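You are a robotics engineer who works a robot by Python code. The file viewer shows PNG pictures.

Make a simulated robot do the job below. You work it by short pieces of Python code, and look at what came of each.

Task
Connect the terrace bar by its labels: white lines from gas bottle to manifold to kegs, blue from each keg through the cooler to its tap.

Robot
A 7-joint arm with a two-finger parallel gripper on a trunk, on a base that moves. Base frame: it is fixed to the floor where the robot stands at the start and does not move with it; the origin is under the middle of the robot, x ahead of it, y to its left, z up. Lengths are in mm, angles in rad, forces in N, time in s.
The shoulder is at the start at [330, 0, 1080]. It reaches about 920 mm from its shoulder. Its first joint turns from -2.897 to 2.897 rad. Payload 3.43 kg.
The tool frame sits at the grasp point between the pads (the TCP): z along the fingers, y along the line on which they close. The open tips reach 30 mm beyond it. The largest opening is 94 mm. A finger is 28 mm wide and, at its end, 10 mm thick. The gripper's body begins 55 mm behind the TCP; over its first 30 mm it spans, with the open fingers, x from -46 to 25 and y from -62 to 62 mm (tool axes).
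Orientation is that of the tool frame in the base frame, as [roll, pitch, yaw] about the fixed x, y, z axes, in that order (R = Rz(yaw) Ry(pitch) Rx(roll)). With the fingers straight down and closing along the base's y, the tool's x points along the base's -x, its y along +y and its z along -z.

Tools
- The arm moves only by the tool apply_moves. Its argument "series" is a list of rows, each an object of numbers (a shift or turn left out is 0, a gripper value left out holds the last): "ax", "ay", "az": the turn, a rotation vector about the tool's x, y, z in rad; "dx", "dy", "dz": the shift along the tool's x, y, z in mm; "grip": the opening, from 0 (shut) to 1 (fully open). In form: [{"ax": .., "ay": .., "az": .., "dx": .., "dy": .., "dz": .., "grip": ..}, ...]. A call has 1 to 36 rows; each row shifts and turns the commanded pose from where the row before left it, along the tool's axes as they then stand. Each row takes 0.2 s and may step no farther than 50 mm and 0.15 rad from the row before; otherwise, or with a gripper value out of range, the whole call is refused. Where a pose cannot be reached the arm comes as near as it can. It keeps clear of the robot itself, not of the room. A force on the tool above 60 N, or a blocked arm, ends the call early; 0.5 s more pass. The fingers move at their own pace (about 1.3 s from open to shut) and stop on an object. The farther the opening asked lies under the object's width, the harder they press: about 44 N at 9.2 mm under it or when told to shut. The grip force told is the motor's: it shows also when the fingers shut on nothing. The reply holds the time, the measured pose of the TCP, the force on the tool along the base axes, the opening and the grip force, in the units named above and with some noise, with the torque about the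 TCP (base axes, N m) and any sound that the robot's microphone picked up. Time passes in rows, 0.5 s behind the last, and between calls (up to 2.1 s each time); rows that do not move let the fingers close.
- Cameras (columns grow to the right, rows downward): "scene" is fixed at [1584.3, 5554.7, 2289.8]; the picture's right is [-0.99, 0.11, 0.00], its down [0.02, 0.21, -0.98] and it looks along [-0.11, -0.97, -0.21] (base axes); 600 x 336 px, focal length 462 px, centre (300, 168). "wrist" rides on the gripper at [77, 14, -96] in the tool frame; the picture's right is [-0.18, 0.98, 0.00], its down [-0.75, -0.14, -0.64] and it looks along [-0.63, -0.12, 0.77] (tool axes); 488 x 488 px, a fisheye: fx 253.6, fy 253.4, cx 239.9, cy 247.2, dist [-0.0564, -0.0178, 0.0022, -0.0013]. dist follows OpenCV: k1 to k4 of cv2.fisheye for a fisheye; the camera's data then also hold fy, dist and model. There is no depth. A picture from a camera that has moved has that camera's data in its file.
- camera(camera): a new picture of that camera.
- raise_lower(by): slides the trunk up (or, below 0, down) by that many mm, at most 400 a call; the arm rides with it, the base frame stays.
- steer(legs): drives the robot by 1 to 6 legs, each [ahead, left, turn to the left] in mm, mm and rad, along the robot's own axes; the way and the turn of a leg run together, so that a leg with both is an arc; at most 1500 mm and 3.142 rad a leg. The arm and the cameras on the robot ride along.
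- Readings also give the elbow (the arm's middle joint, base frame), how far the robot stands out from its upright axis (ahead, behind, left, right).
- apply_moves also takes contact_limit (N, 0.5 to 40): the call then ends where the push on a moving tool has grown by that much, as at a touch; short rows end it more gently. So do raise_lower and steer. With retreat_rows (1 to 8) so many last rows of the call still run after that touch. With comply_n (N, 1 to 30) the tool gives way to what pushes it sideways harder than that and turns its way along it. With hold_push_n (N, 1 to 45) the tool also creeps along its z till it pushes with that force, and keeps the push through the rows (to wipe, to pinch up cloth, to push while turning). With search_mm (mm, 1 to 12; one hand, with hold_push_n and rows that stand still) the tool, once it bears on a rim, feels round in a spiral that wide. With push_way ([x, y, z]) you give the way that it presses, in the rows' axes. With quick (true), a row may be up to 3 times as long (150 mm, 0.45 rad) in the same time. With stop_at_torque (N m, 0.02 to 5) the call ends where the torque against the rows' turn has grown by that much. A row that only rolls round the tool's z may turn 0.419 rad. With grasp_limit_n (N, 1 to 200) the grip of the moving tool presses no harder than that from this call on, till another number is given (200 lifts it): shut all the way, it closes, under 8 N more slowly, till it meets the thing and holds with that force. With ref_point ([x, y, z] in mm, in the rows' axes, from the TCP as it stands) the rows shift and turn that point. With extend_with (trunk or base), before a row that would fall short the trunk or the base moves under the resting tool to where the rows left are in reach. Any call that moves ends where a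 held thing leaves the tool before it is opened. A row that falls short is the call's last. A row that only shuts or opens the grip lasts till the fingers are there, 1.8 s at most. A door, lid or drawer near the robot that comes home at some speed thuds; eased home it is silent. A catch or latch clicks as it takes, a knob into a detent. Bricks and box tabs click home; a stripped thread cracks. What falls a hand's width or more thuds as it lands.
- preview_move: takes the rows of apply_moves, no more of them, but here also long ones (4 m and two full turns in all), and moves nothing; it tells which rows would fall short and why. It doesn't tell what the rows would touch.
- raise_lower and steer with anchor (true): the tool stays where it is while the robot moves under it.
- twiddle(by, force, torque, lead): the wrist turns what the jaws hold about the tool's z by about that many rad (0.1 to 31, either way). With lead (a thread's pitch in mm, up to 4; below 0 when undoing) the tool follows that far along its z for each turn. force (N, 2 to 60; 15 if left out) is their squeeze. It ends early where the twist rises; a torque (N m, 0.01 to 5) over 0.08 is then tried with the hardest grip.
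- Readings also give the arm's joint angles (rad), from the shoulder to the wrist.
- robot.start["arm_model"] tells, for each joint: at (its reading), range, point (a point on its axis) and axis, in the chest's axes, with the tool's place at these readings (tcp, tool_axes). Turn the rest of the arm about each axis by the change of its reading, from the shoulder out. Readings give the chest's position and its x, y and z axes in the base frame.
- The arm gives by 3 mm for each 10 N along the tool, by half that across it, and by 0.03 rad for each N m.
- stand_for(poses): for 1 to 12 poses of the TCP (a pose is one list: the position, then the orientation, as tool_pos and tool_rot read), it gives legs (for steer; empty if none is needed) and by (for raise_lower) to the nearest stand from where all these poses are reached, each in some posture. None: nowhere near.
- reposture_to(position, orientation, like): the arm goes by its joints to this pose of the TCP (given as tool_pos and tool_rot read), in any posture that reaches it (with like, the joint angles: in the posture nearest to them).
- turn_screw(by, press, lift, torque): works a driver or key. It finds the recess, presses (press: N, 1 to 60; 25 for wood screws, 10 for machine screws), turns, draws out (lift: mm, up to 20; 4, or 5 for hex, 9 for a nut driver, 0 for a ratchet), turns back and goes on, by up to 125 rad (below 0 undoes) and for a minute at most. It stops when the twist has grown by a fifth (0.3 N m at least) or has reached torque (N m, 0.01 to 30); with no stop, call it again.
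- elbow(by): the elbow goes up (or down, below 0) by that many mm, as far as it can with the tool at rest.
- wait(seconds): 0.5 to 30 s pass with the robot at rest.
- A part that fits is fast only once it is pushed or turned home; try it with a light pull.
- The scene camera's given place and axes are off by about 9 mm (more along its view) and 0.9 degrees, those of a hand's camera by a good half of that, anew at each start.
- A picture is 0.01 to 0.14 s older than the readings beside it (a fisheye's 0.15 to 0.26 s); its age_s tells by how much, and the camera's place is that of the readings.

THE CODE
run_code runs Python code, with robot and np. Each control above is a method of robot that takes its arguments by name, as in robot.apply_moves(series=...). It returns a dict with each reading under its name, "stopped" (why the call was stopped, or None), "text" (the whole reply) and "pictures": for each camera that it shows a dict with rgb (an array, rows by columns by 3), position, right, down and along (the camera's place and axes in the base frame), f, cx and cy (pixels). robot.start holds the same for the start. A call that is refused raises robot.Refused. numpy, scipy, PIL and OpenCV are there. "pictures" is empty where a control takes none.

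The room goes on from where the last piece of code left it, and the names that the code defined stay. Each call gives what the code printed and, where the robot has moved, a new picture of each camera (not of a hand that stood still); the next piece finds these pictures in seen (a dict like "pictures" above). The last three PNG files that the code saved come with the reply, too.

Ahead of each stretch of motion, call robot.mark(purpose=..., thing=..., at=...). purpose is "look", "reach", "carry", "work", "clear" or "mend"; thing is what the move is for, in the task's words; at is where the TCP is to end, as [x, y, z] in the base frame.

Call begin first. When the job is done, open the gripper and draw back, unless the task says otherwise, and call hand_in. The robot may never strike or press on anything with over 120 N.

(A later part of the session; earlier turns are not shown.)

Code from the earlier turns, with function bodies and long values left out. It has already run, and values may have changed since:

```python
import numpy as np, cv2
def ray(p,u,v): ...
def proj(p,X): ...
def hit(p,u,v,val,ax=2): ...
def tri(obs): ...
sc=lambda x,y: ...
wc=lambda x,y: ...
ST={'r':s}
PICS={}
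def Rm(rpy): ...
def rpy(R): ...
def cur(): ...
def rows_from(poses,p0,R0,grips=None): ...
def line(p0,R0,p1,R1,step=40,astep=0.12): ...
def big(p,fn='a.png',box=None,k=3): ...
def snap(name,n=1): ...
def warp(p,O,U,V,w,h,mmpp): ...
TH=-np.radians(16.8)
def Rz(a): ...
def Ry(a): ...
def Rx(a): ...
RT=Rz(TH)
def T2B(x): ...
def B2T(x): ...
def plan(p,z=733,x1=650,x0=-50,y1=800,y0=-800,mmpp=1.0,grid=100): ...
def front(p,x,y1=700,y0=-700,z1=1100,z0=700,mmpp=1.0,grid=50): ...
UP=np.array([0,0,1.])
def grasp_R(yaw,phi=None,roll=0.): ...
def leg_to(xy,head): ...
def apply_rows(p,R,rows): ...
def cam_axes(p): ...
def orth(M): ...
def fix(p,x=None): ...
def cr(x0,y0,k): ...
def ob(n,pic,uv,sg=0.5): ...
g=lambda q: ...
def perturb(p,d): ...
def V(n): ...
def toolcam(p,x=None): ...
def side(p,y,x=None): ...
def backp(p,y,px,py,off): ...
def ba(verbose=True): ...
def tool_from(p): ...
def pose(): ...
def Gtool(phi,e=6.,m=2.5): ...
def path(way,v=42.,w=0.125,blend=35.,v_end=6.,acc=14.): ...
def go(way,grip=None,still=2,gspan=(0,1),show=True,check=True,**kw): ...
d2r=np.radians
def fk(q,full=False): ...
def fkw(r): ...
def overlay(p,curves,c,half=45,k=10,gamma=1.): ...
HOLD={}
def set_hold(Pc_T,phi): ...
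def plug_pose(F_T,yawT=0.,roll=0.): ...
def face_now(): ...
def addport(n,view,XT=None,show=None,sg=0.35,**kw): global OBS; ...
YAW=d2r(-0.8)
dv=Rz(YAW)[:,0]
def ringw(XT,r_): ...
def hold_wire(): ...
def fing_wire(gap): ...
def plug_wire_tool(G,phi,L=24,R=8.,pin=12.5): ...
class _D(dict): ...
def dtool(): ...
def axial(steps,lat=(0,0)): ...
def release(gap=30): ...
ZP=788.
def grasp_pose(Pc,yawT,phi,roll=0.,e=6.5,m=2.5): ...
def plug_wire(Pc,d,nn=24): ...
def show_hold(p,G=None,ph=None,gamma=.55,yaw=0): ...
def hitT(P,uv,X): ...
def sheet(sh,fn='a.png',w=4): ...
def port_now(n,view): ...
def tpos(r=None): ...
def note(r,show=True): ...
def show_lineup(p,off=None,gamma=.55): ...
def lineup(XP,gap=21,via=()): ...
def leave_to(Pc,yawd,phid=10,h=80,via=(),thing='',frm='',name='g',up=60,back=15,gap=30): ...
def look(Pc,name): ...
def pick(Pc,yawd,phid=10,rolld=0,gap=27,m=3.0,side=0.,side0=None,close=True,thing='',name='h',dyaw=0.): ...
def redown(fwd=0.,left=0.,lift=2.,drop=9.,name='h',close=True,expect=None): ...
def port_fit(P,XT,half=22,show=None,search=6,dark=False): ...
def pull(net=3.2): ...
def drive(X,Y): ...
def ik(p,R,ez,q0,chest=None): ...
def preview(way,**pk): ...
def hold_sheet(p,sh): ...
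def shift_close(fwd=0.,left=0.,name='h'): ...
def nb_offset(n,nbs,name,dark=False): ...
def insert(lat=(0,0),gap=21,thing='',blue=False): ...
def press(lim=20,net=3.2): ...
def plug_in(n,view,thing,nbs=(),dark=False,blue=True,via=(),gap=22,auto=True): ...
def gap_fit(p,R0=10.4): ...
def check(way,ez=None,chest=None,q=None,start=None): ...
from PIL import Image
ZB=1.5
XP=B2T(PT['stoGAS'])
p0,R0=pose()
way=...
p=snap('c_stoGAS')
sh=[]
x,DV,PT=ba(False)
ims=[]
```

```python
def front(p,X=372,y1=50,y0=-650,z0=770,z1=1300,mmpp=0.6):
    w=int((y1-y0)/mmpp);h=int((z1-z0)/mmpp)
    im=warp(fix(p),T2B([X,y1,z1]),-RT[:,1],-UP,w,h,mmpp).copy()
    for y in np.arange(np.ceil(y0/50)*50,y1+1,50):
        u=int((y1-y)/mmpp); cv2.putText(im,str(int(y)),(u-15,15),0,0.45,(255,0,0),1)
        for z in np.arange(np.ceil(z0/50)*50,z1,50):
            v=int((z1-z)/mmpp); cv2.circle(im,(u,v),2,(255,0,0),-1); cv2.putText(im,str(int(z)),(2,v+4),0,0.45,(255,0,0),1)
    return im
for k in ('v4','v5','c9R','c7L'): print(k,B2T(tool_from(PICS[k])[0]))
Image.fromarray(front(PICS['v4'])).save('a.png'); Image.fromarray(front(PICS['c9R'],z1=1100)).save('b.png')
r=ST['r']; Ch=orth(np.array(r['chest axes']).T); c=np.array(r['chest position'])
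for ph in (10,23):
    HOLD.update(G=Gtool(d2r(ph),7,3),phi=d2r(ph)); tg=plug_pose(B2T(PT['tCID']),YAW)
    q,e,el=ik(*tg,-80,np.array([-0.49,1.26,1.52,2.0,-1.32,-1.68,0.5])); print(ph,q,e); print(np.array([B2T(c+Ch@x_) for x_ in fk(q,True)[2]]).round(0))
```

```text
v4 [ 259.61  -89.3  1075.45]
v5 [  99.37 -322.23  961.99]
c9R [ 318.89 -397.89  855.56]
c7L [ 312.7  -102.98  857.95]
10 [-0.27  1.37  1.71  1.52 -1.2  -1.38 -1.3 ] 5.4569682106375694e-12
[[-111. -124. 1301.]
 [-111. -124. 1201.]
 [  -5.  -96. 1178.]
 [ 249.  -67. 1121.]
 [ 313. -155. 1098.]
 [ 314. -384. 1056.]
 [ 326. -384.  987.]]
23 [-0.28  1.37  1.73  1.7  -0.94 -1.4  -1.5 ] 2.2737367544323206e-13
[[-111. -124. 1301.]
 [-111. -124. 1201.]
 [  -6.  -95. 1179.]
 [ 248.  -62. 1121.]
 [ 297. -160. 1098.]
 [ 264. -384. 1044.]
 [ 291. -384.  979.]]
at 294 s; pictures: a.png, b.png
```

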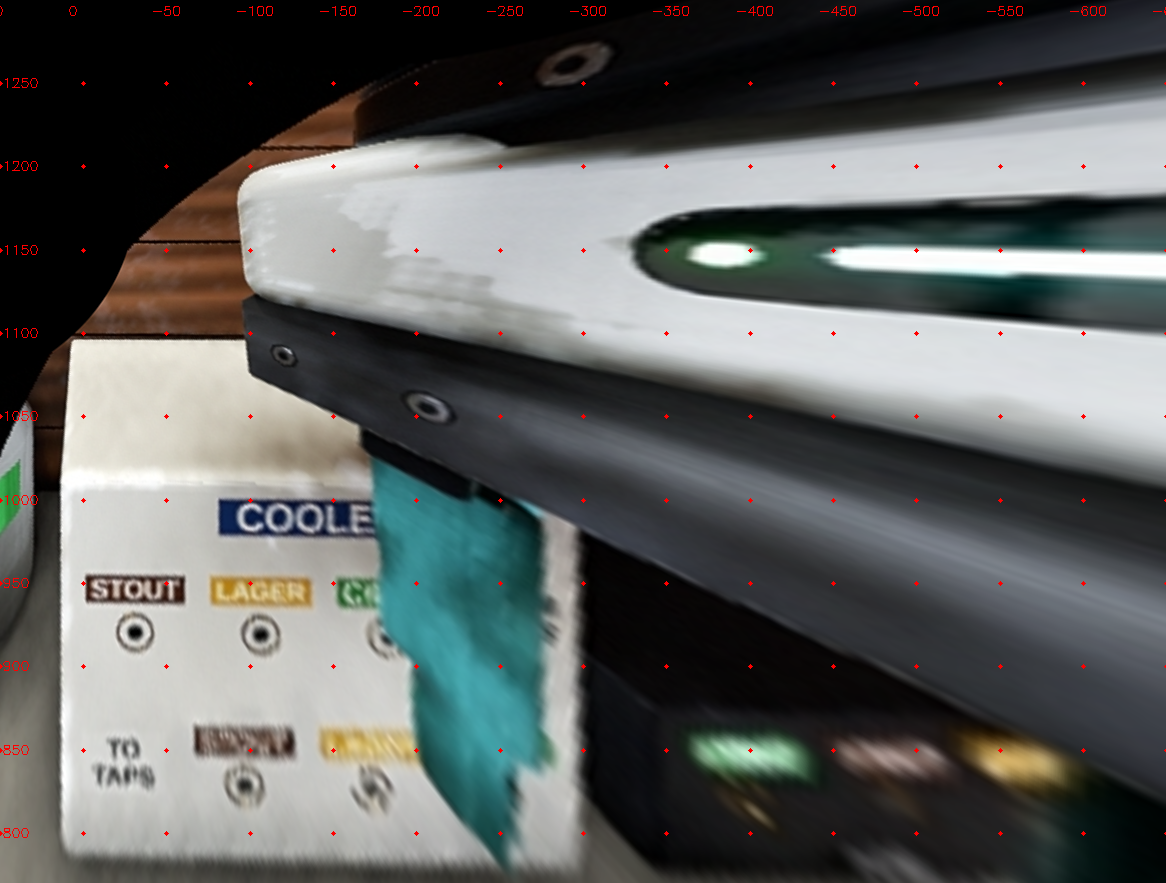

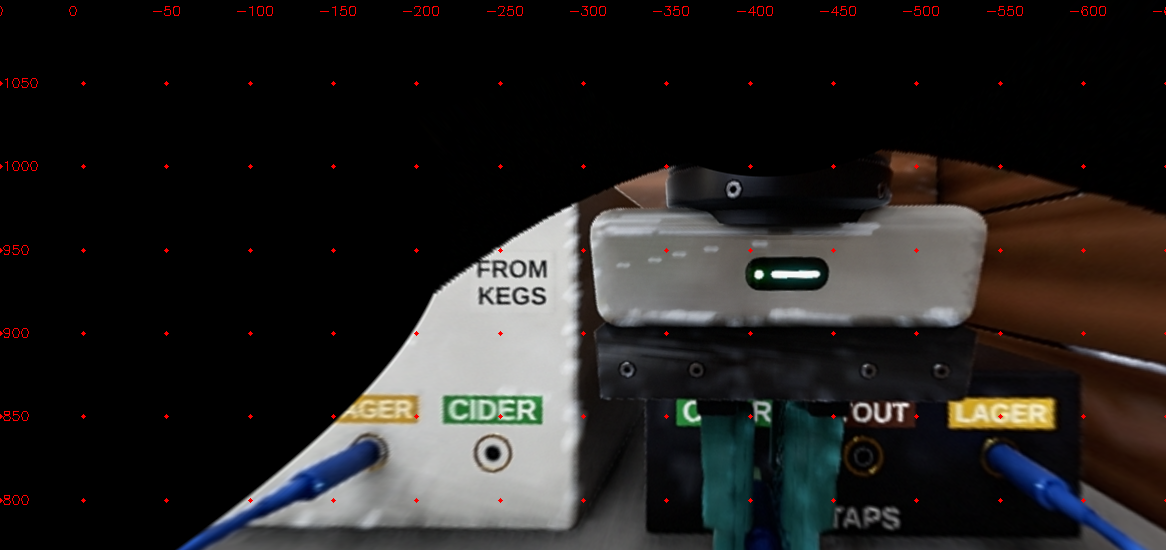

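```python
Pc=[113,-470]
via=[(T2B([270,60,1060]),grasp_R(d2r(-25)+TH,d2r(10))),(T2B([170,-260,970]),grasp_R(d2r(-65)+TH,d2r(10)))]
pg,Rg=grasp_pose([Pc[0],Pc[1],ZP],d2r(-86),d2r(10)); p0,R0=pose()
way=[(p0+UP*45-RT[:,0]*25,R0)]+via+[(pg-Rg[:,2]*70,Rg)]
q=check(way); print(preview(way))
leave_to(Pc,-86,h=70,via=via,thing='blue line (cider tap), right plug',frm='white line in stout keg GAS',name='g3R',up=45,back=25)
```

```text
margins [1.41 0.67 0.73 0.23 1.31 0.22 2.47] err 0.0 end q [-0.09  1.49  1.84  2.03 -1.3  -1.22 -0.5 ] elbow x max 260.0 end [ 260. -131. 1162.]
(24, 'every row is in reach')
t 300.2 rows 28 T [ 112.24 -449.72  887.16] err [ 0.68 -0.34  4.92] [-1.  8.  1.] F [-0.31  0.33 -0.2 ] gap 29.9 stop None q [-0.161, 1.18, 1.609, 2.042, -1.145, -1.546, -0.365] elbow [ 233. -110. 1056.]
at 300 s; pictures: scene, wrist, a.png, b.png
```

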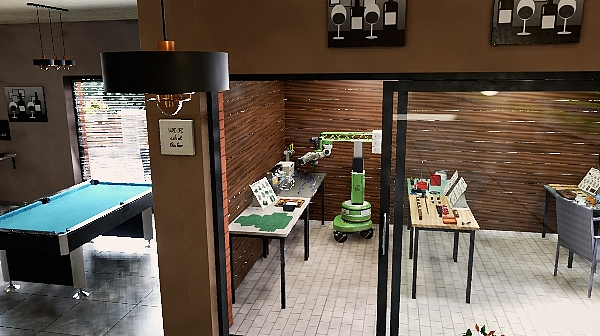

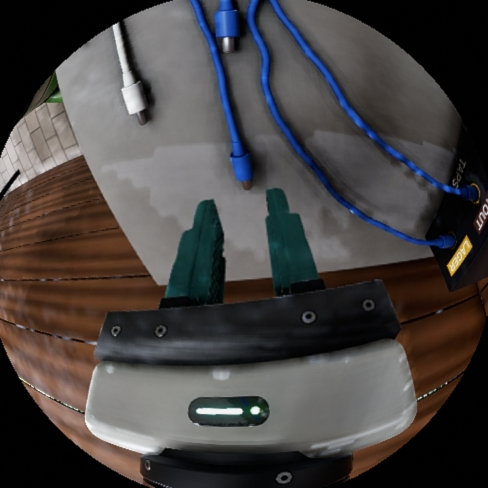

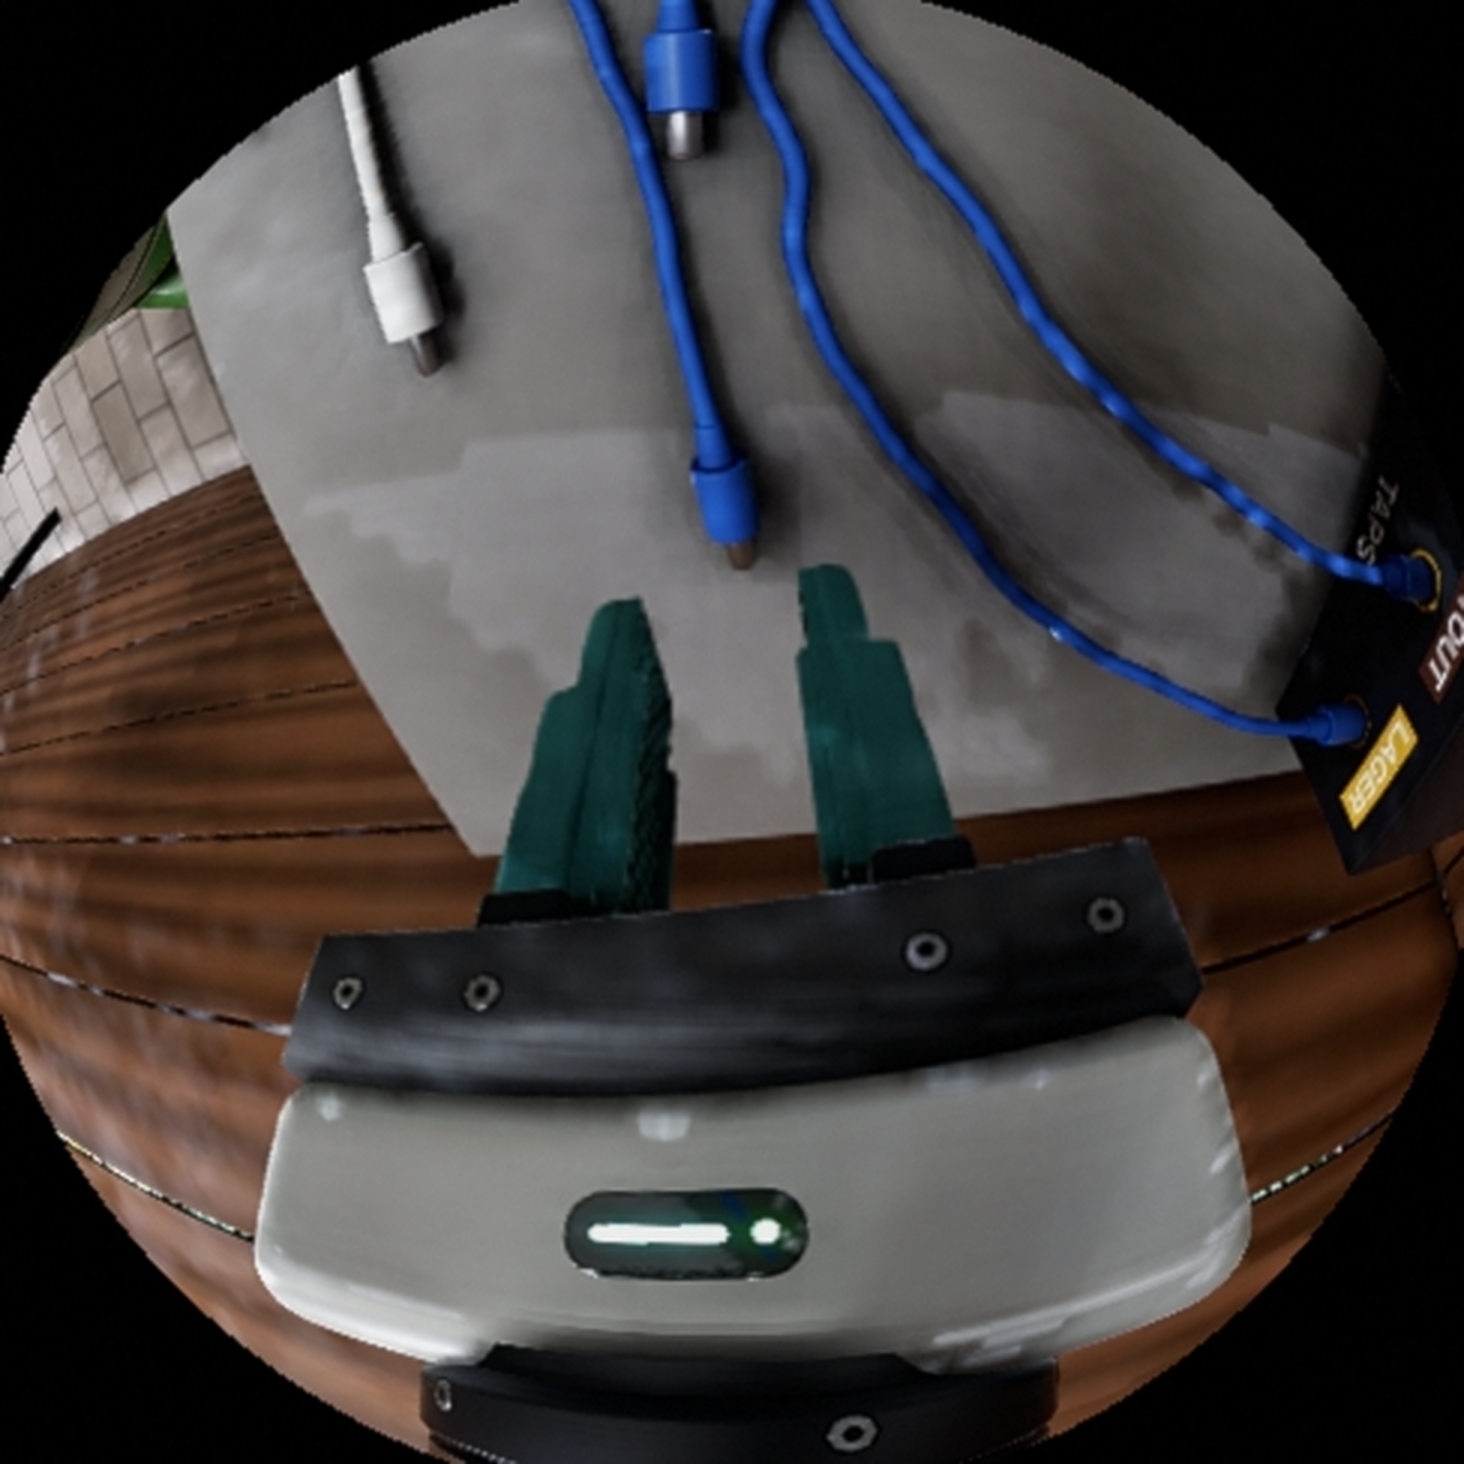

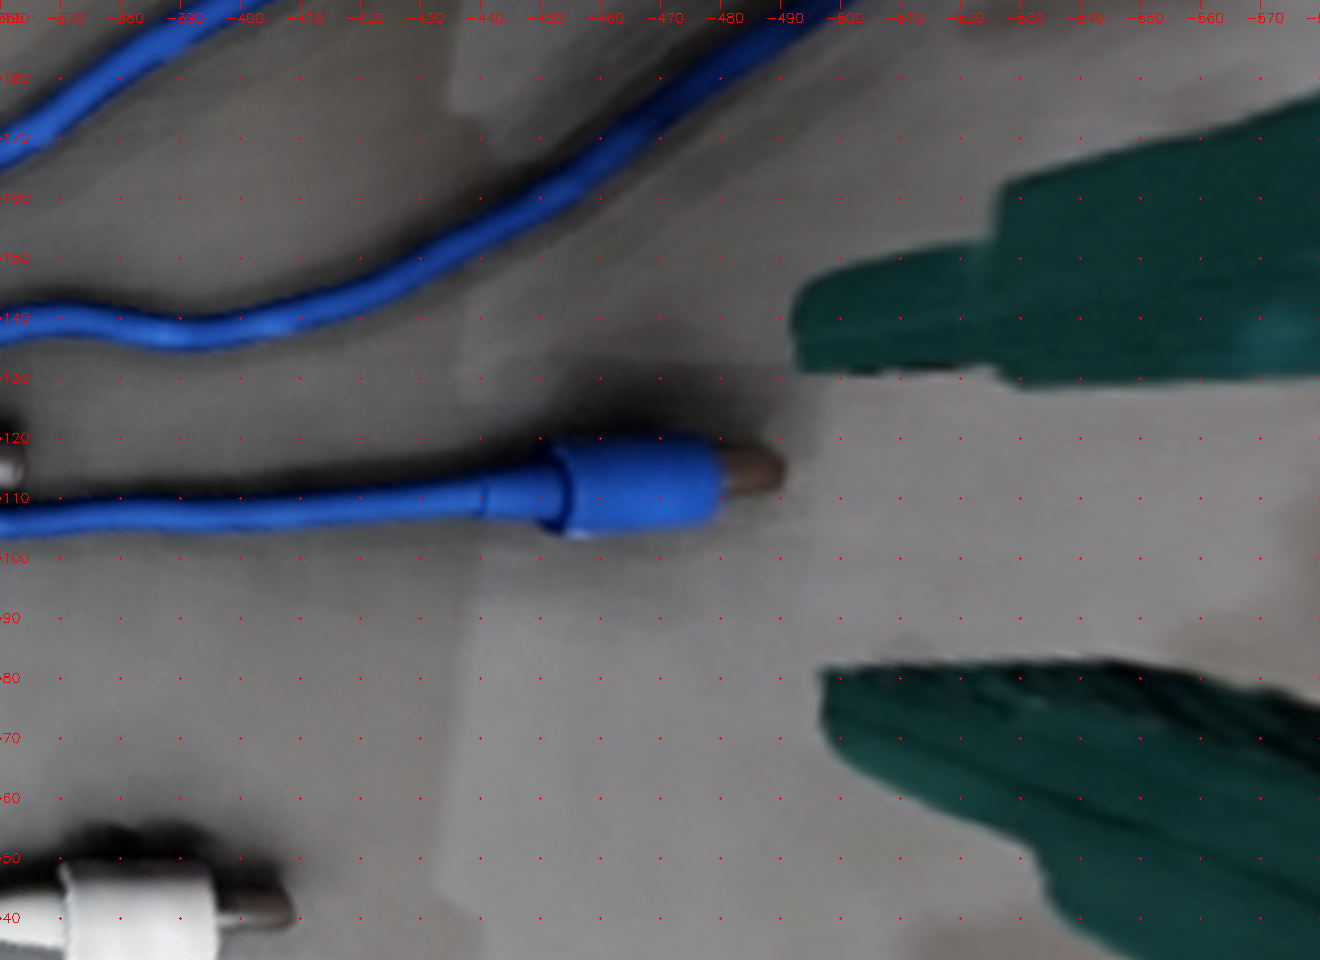

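```python
print(ST['r']['text']); look([113,-470],'g3R'); print(B2T(pose()[0]))
Image.fromarray(seen['scene']['rgb'][110:210,260:400]).resize((1400,1000),Image.BICUBIC).save('a.png')
```

```text
clock: 300.2
tool_pos: [736.0, -824.0, 885.9]
tool_rot: [-3.136, 0.176, 1.352]
ft_force: [-0.2, 0.4, -0.2]
mean force: [0.02, -0.14, 0.0]
torque: [0.0, -0.01, -0.03]
finger_gap: 29.9
gripper_force: 0.1
joint angles: [-0.161, 1.18, 1.609, 2.042, -1.145, -1.546, -0.365]
elbow: [950.9, -532.5, 1055.9]
joints allow a turn about the tool's z of: [3.491, -2.967]
trunk travel left (down, up): [-395.0, 215.0]
robot x, y, heading: [304.3, -354.5, -0.3]
stands out: [750.0, 450.0, 339.0, 360.0]
chest position: [619.2, -447.5, 1200.4]
chest axes: [[0.956, -0.2934, -0.0002], [0.2934, 0.956, 0.0], [0.0002, -0.0001, 1.0]]
[ 112.24 -449.72  887.16]
at 300 s; pictures: b.png, a.png
```

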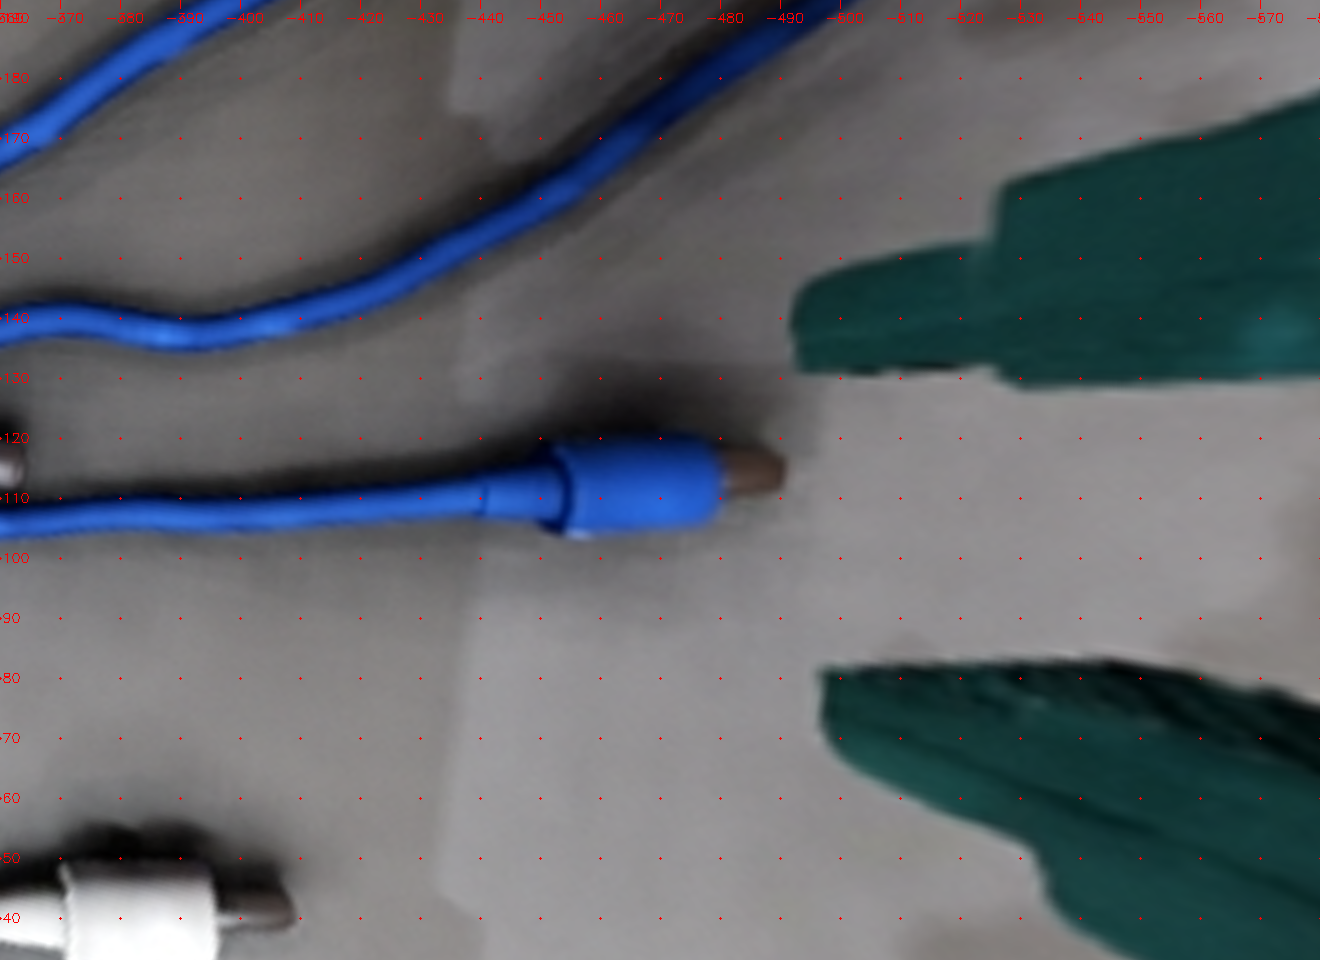

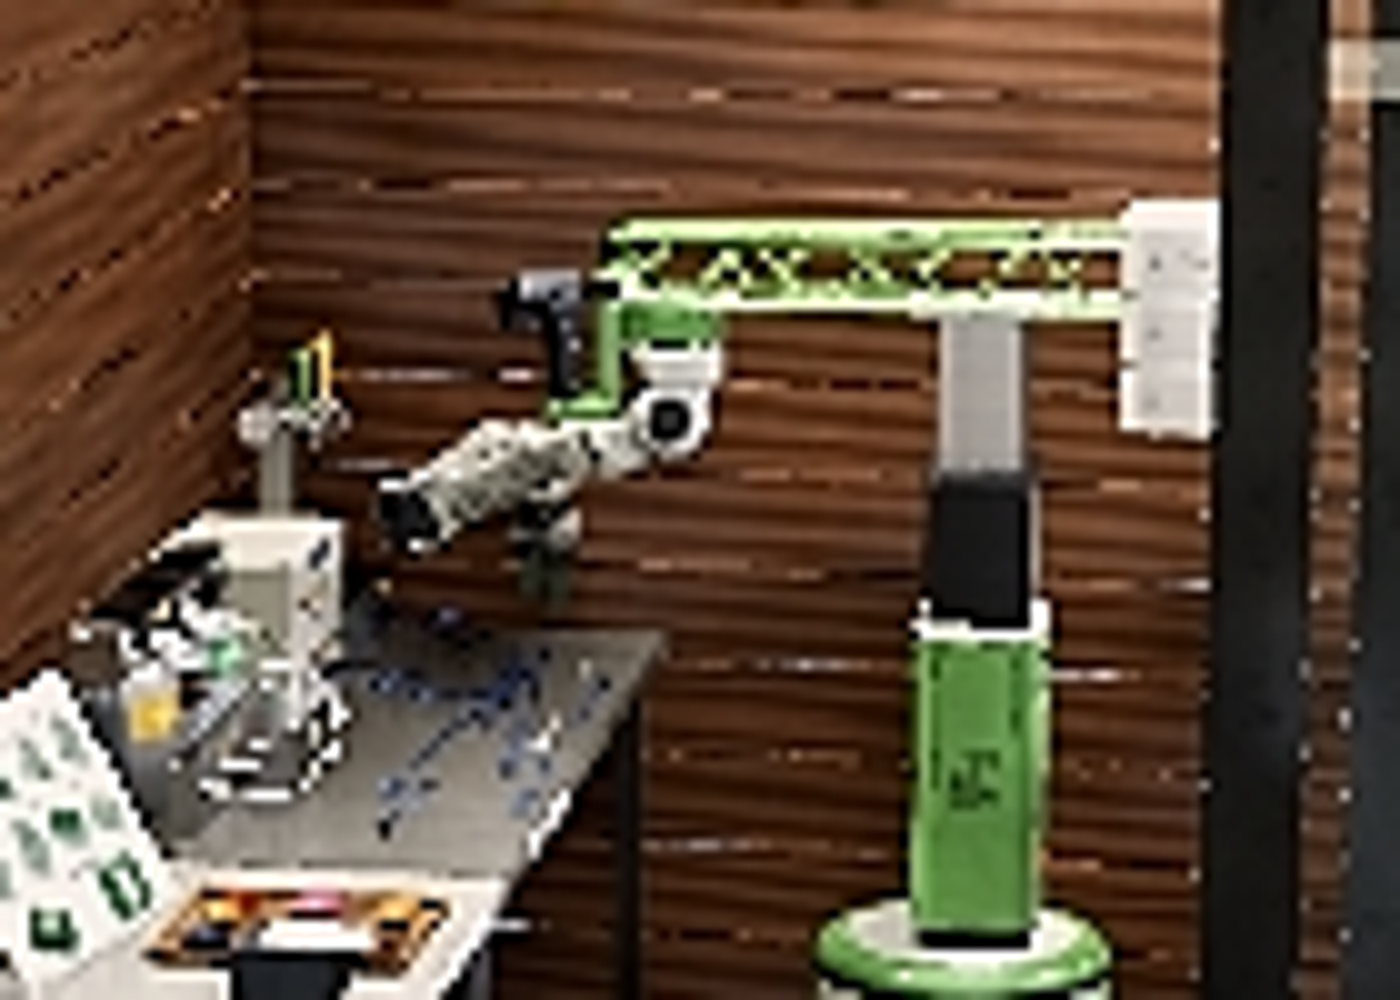

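```python
pick([112.1,-465.3],-85.5,phid=10,gap=30,m=5.0,thing='blue line (cider tap), right plug',name='h3R'); print(ST['r']['joint angles'],B2T(ST['r']['elbow']))
```

```text
>> ['stopped in row 12']
touch True off plan [ 0.45 -1.68 -1.52] F [-0.78  0.5   1.1 ]
t 305.6 T [ 110.84 -456.03  812.2 ] F [0.74 0.33 1.9 ] gap 14.0 44.4 []
[-0.169, 1.096, 1.733, 1.95, -1.016, -1.442, -0.325] [ 220.29 -107.21 1025.8 ]
at 306 s; pictures: scene, wrist, a.png
```

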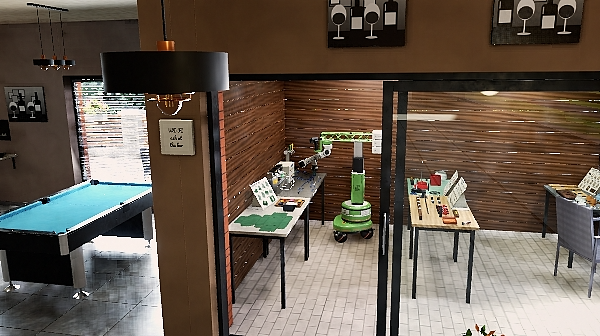

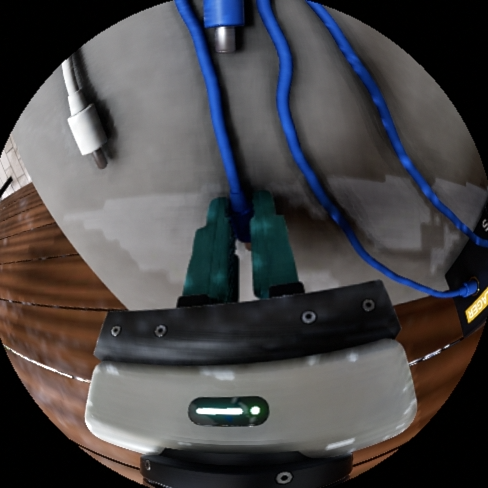

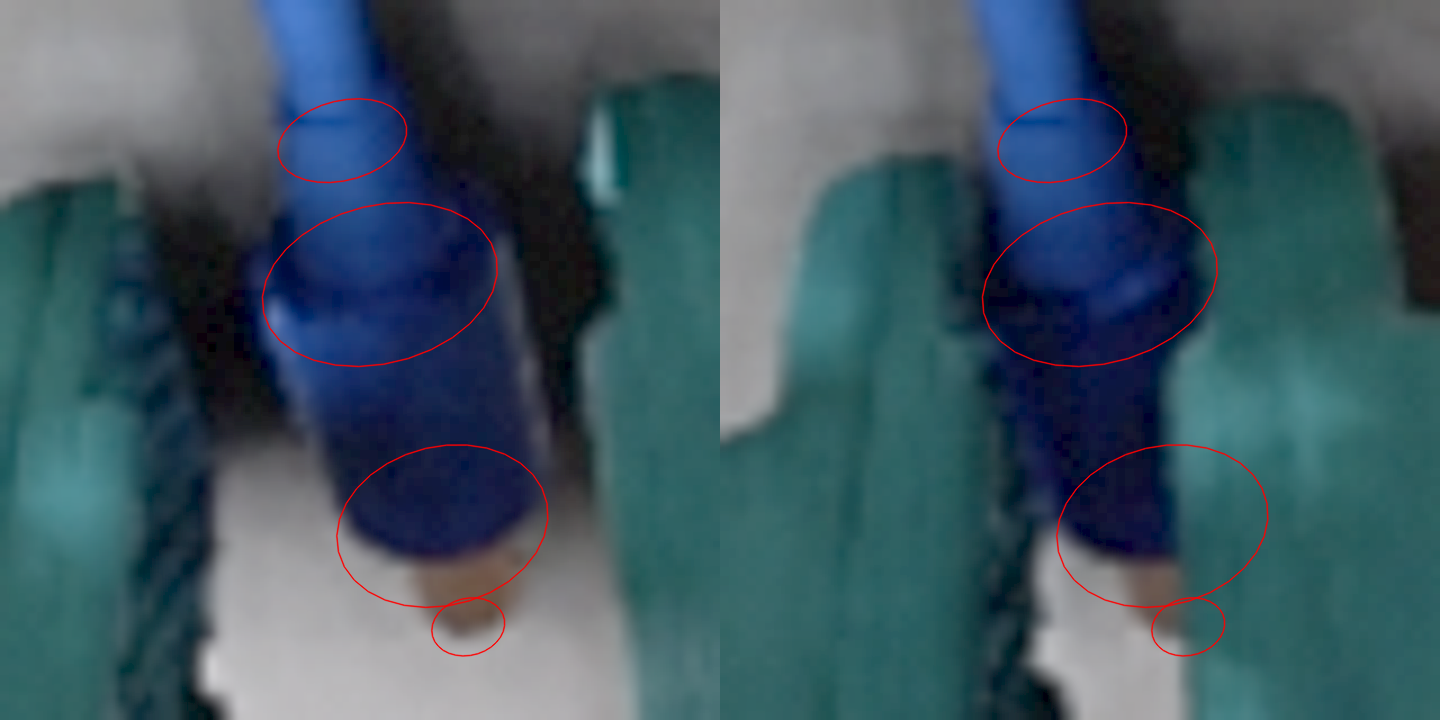

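```python
G5=Gtool(d2r(10),7,5)
Image.fromarray(np.hstack([cv2.resize(show_hold(PICS[k],G5,d2r(10),gamma=.4),(540,540)) for k in ('h3R','h9R','h7R','h4L')])).save('a.png')
```

```text
at 306 s; pictures: none, as the robot has not moved
```

View a.png

```text
The path a.png is not an absolute path, it should start with `/`. Maybe you meant /a.png?
```

```python
S=[cv2.resize(show_hold(PICS[k],G5,d2r(10),gamma=.4),(600,600)) for k in ('h3R','h9R','h7R','h4L')]
Image.fromarray(np.vstack([np.hstack(S[:2]),np.hstack(S[2:])])).save('c.png')
```

```text
at 306 s; pictures: c.png
```

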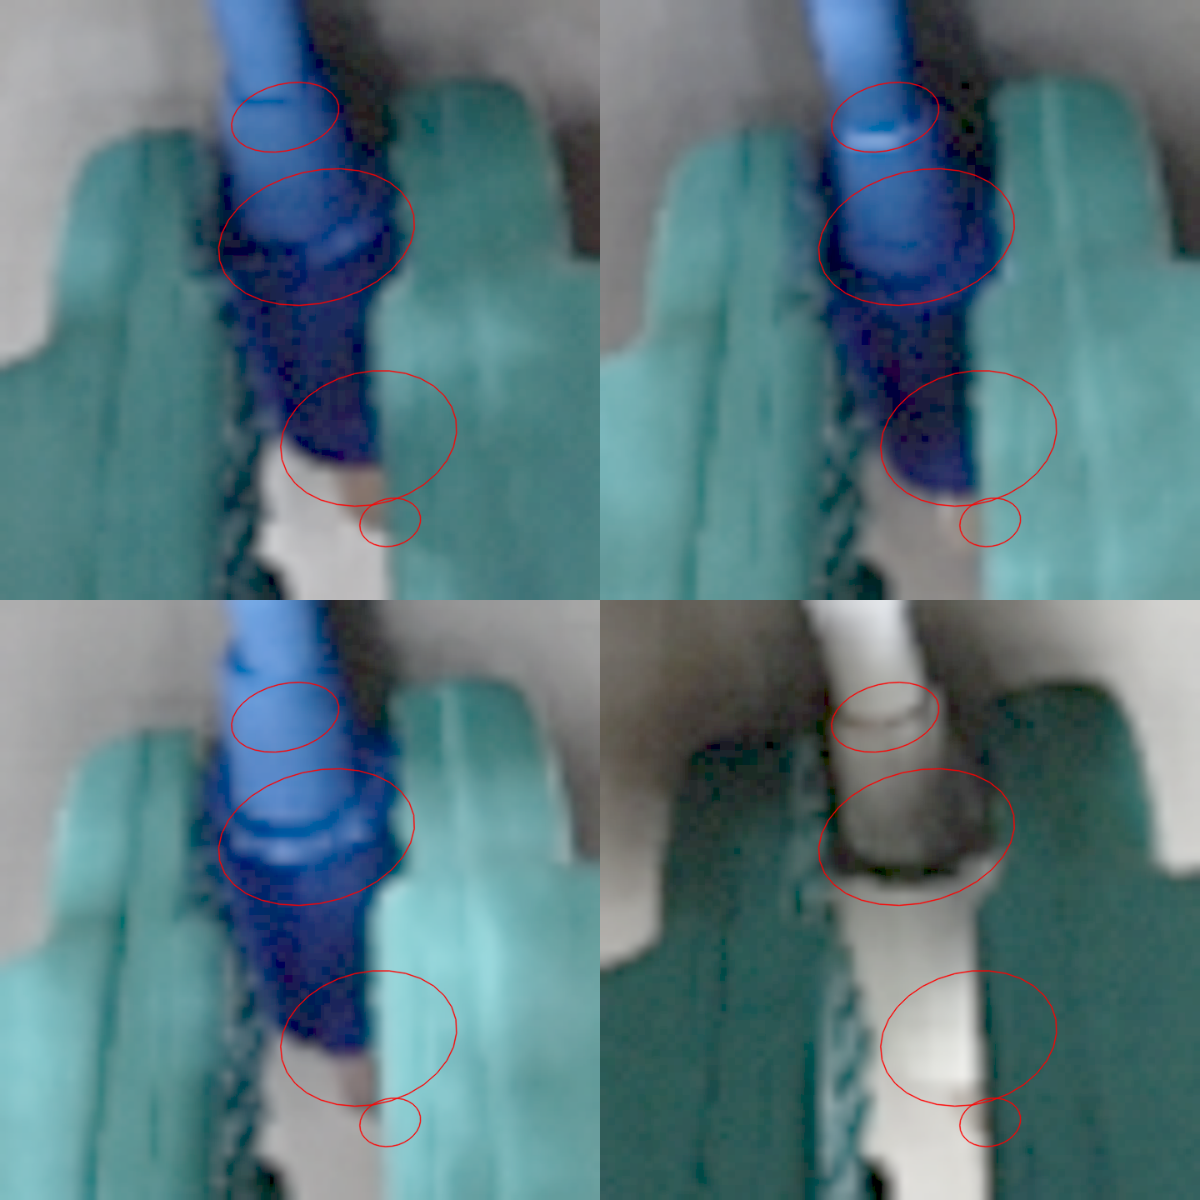

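```python
robot.mark(purpose='mend',thing='blue line (cider tap), right plug',at=list(pose()[0]-pose()[1]@dtool()*3.5))
release(22); shift_close(fwd=-3.5,name='h3R')
```

```text
t 308.5 T [ 111.17 -452.27  812.6 ] F [ 0.47 -0.17  0.7 ] gap 14.1 44.2 []
at 309 s; pictures: scene, wrist, a.png
```

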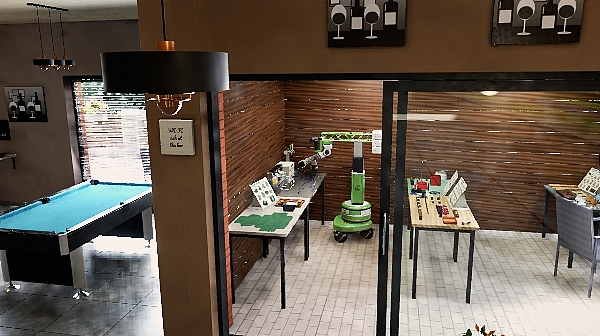

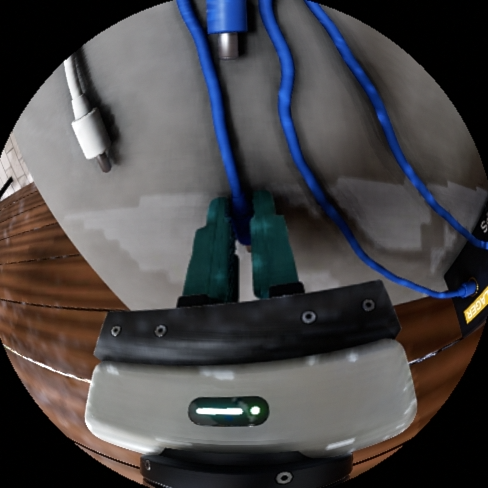

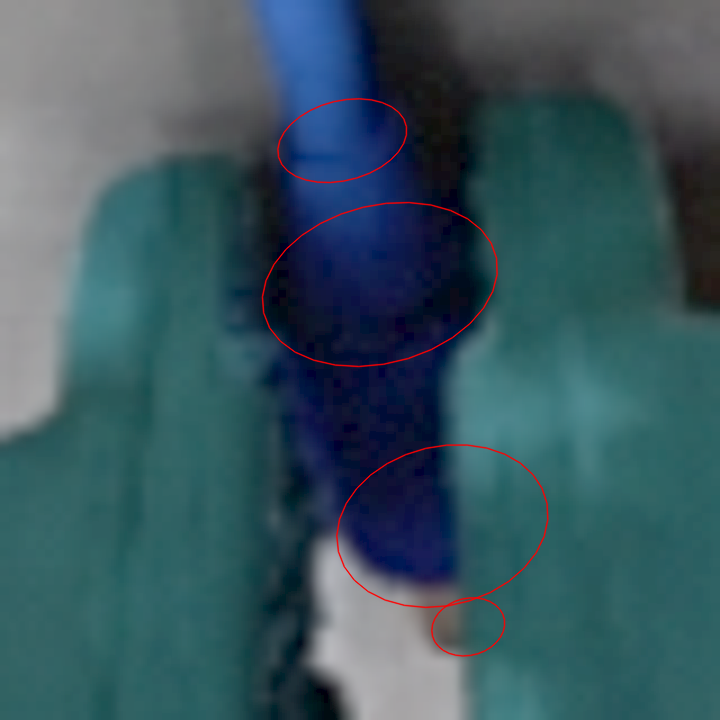

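```python
def carry_to(n,way,thing,gap=24,nbs=(),XP=None,blend=35):
    "carry straight to the line-up pose and measure there; nbs = [(name,dark)]"
    XP=B2T(PT[n]) if XP is None else XP; tgt=plug_pose(XP-dv*gap+UP*ZB,YAW); pre=plug_pose(XP-dv*(gap+25)+UP*(ZB+5),YAW)
    robot.mark(purpose='carry',thing=thing,at=list(plug_pose(XP,YAW)[0]))
    go(list(way)+[pre,tgt],still=4,blend=blend)
    HOLD['port_tool']=tgt[1].T@(T2B(XP)-tgt[0]); HOLD['XP']=XP; HOLD['gap']=gap
    return measure(n,nbs)
def measure(n,nbs):
    p=snap('i'); off=gap_fit(p); print('offset left,up',off); Image.fromarray(show_lineup(p,off)).save('a.png'); big(p,'b.png')
    out=[nb_offset(n,[k],'i_'+n,dark=dk) for k,dk in nbs]
    return off,out
HOLD.update(G=Gtool(d2r(10),7,3.0),phi=d2r(10),light=False); ZB=0.6
p0,R0=pose()
way=[(p0+UP*55,R0),plug_pose([235,-425,865],d2r(-35))]
check(way+[plug_pose(B2T(PT['tCID']),YAW)])
res=carry_to('tCID',way,'blue line to tap CIDER',gap=24,nbs=[('cbCID',False)])
```

```text
margins [2.55 1.08 0.88 0.54 1.81 0.26 1.88] err 0.0 end q [-0.29  1.05  1.34  1.56 -0.88 -1.69 -1.13] elbow x max 217.0 end [ 213.  -70. 1022.]
t 312.8 rows 21 T [ 321.28 -384.19  854.22] err [-4.1   0.25 -0.32] [-3. -7.  1.] F [-0.28  0.23 -0.1 ] gap 14.1 stop None q [-0.311, 1.065, 1.41, 1.651, -0.897, -1.691, -1.22] elbow [ 212.  -64. 1025.]
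offset left,up [0.   2.25]
cbCID i_tCID [ 371.52 -244.86  828.12] r 10.45 score 0.944
by neighbours: left 0.52 up -1.36 farther 3.9
at 313 s; pictures: scene, wrist, a.png, b.png
```

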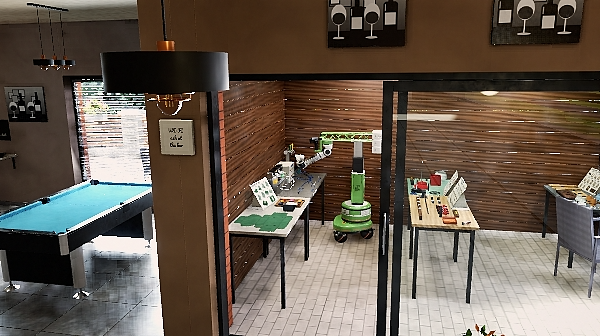

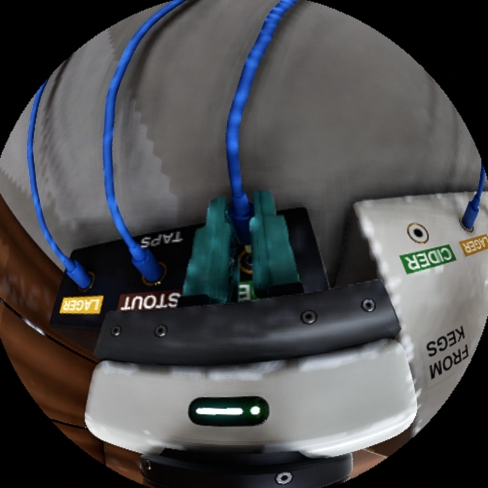

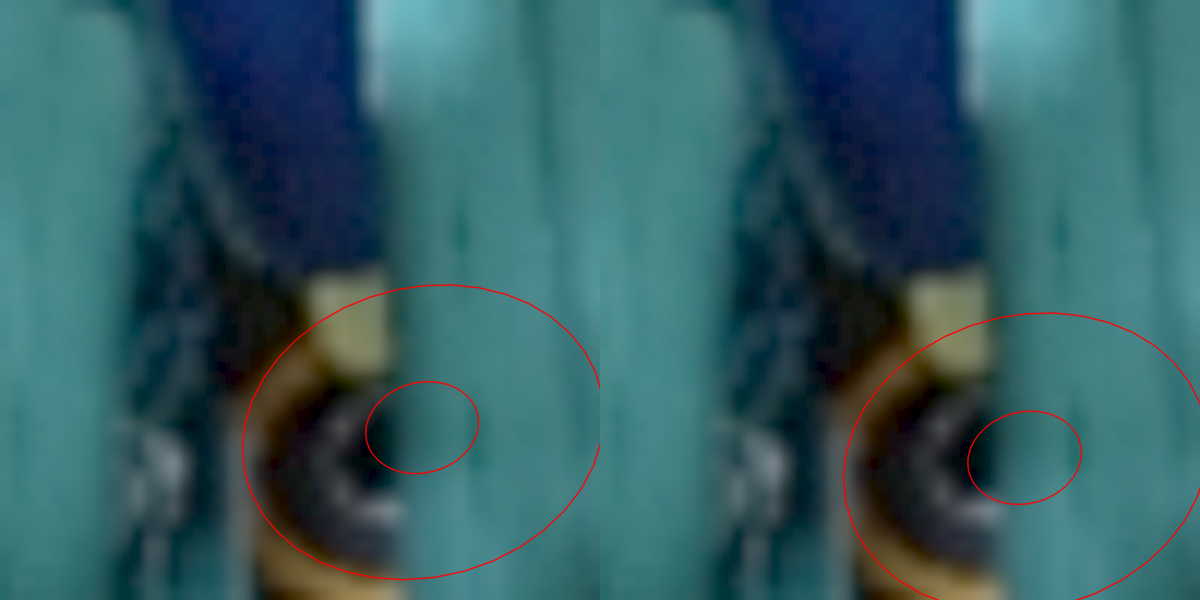

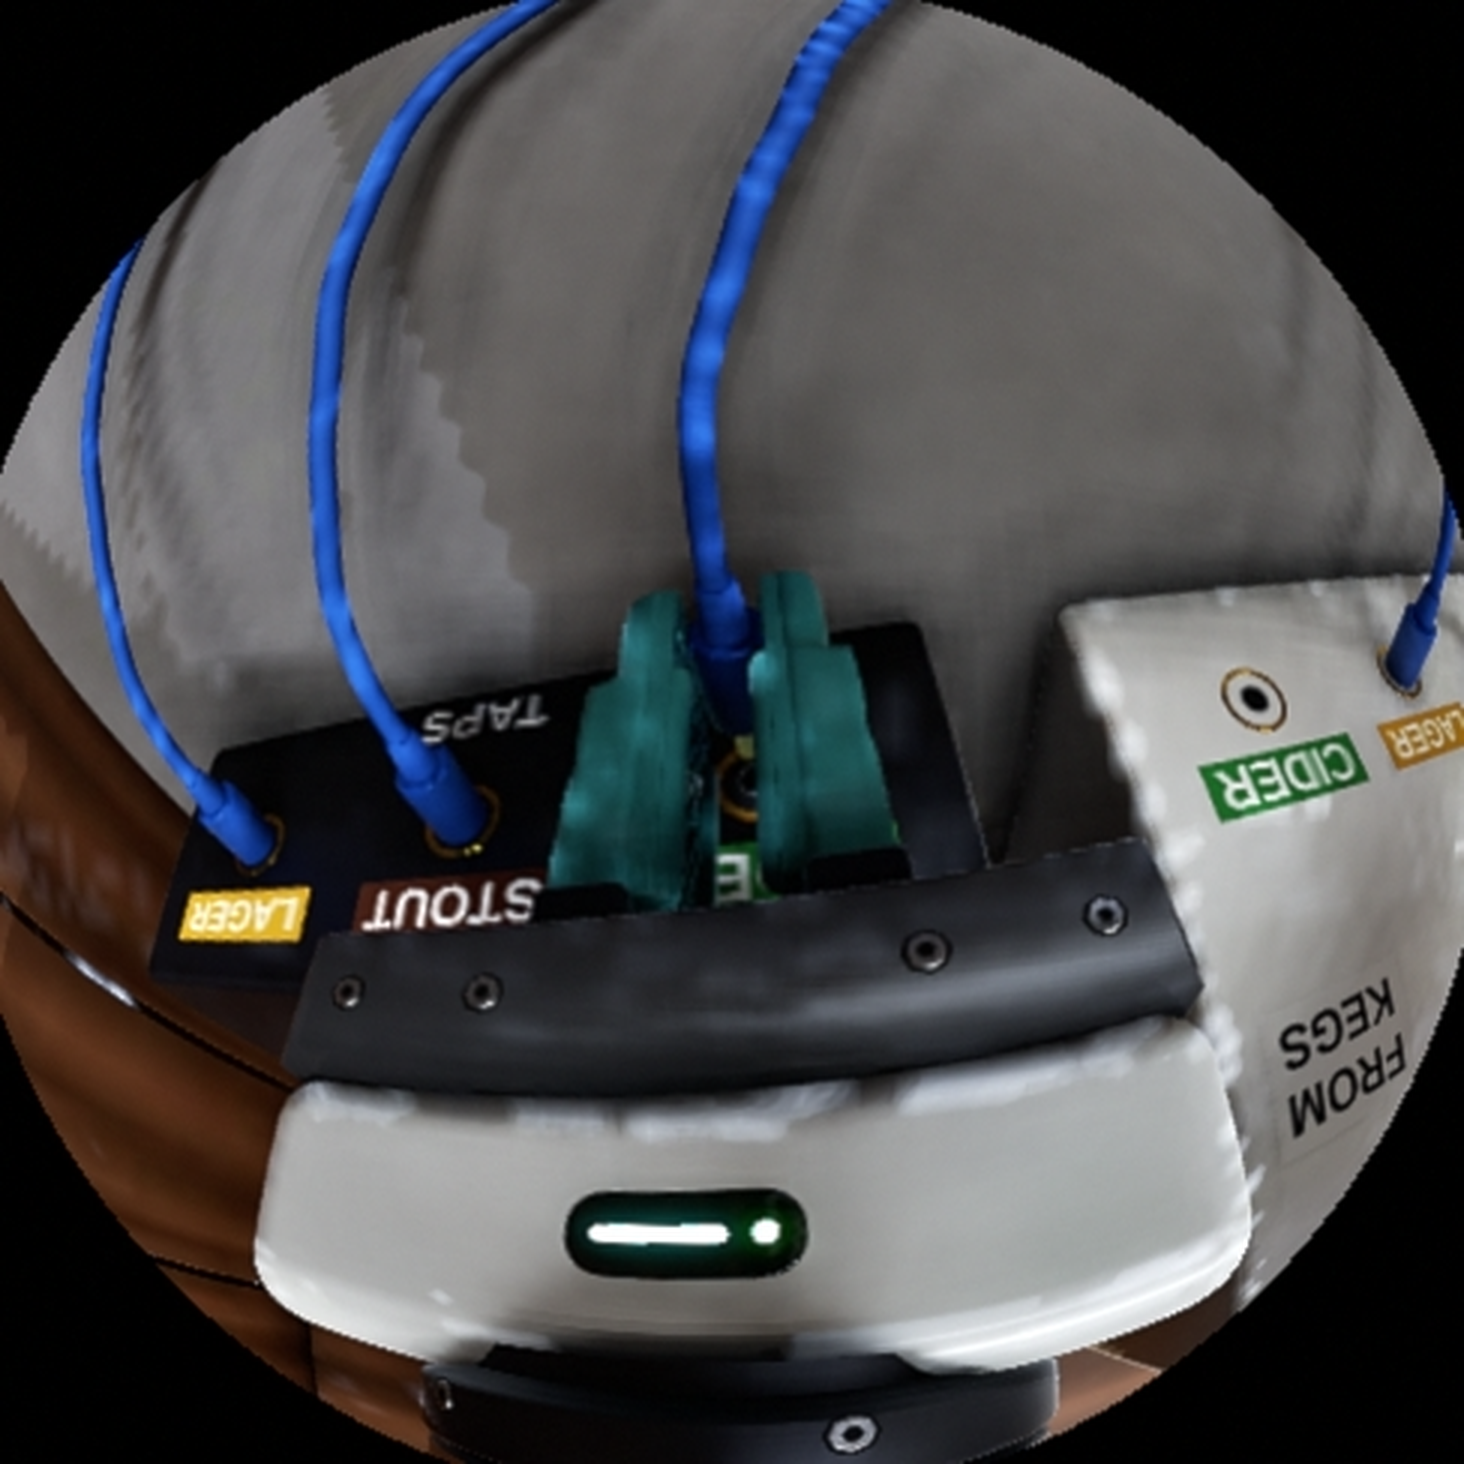

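```python
def insert(lat=(0,0),gap=21,thing='',blue=False):
    p0,R0=pose(); a=tpos(); HOLD['a']=a
    robot.mark(purpose='work',thing=thing,at=list(p0+R0@dtool()*gap))
    tail=[2,2,2]+([1.5] if blue else []); L=max(gap-12,6.); k=int(np.ceil(L/2.8))
    rows=axial([L/k]*k+tail,lat)
    r=note(robot.apply_moves(series=rows,contact_limit=17 if blue else 9)); adv=(tpos()-a)@dv; print('advance',round(adv,1))
    if r['stopped'] and adv<gap-11.5: print('MISS?'); return False
    return press(35 if blue else 20,4. if blue else 3.2)
def measure(n,nbs):
    p=snap('i'); p_,R_=tool_from(p); far=(R_.T@(T2B(HOLD['XP'])-p_)-HOLD['port_tool'])@dtool()
    HOLD['port_tool']=HOLD['port_tool']+far*dtool(); HOLD['gap']+=far
    off=gap_fit(p); print('gap',round(HOLD['gap'],1),'offset left,up',off); Image.fromarray(show_lineup(p,off)).save('a.png'); big(p,'b.png')
    out=[nb_offset(n,[k],'i_'+n,dark=dk) for k,dk in nbs]
    return off,out
off,out=measure('tCID',[('cbCID',False)])
if np.abs(off-out[0]).max()<1.6:
    use=(off+out[0])/2; print('use',use)
    print(insert(tuple(0.8*use),gap=HOLD['gap'],thing='blue line into tap CIDER',blue=True)); print(B2T(ST['r']['elbow']))
```

```text
gap 27.9 offset left,up [-0.75 -0.75]
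cbCID i_tCID [ 371.52 -244.86  828.12] r 10.45 score 0.945
by neighbours: left 0.52 up -1.37 farther -0.02
use [-0.11 -1.06]
t 315.0 T [ 333.44 -383.39  853.1 ] F [-4.46  1.27  1.6 ] gap 14.1 44.6 ['stopped in row 8:']
advance 11.0
MISS?
False
[ 214.37  -61.67 1026.  ]
at 315 s; pictures: scene, wrist, a.png, b.png
```

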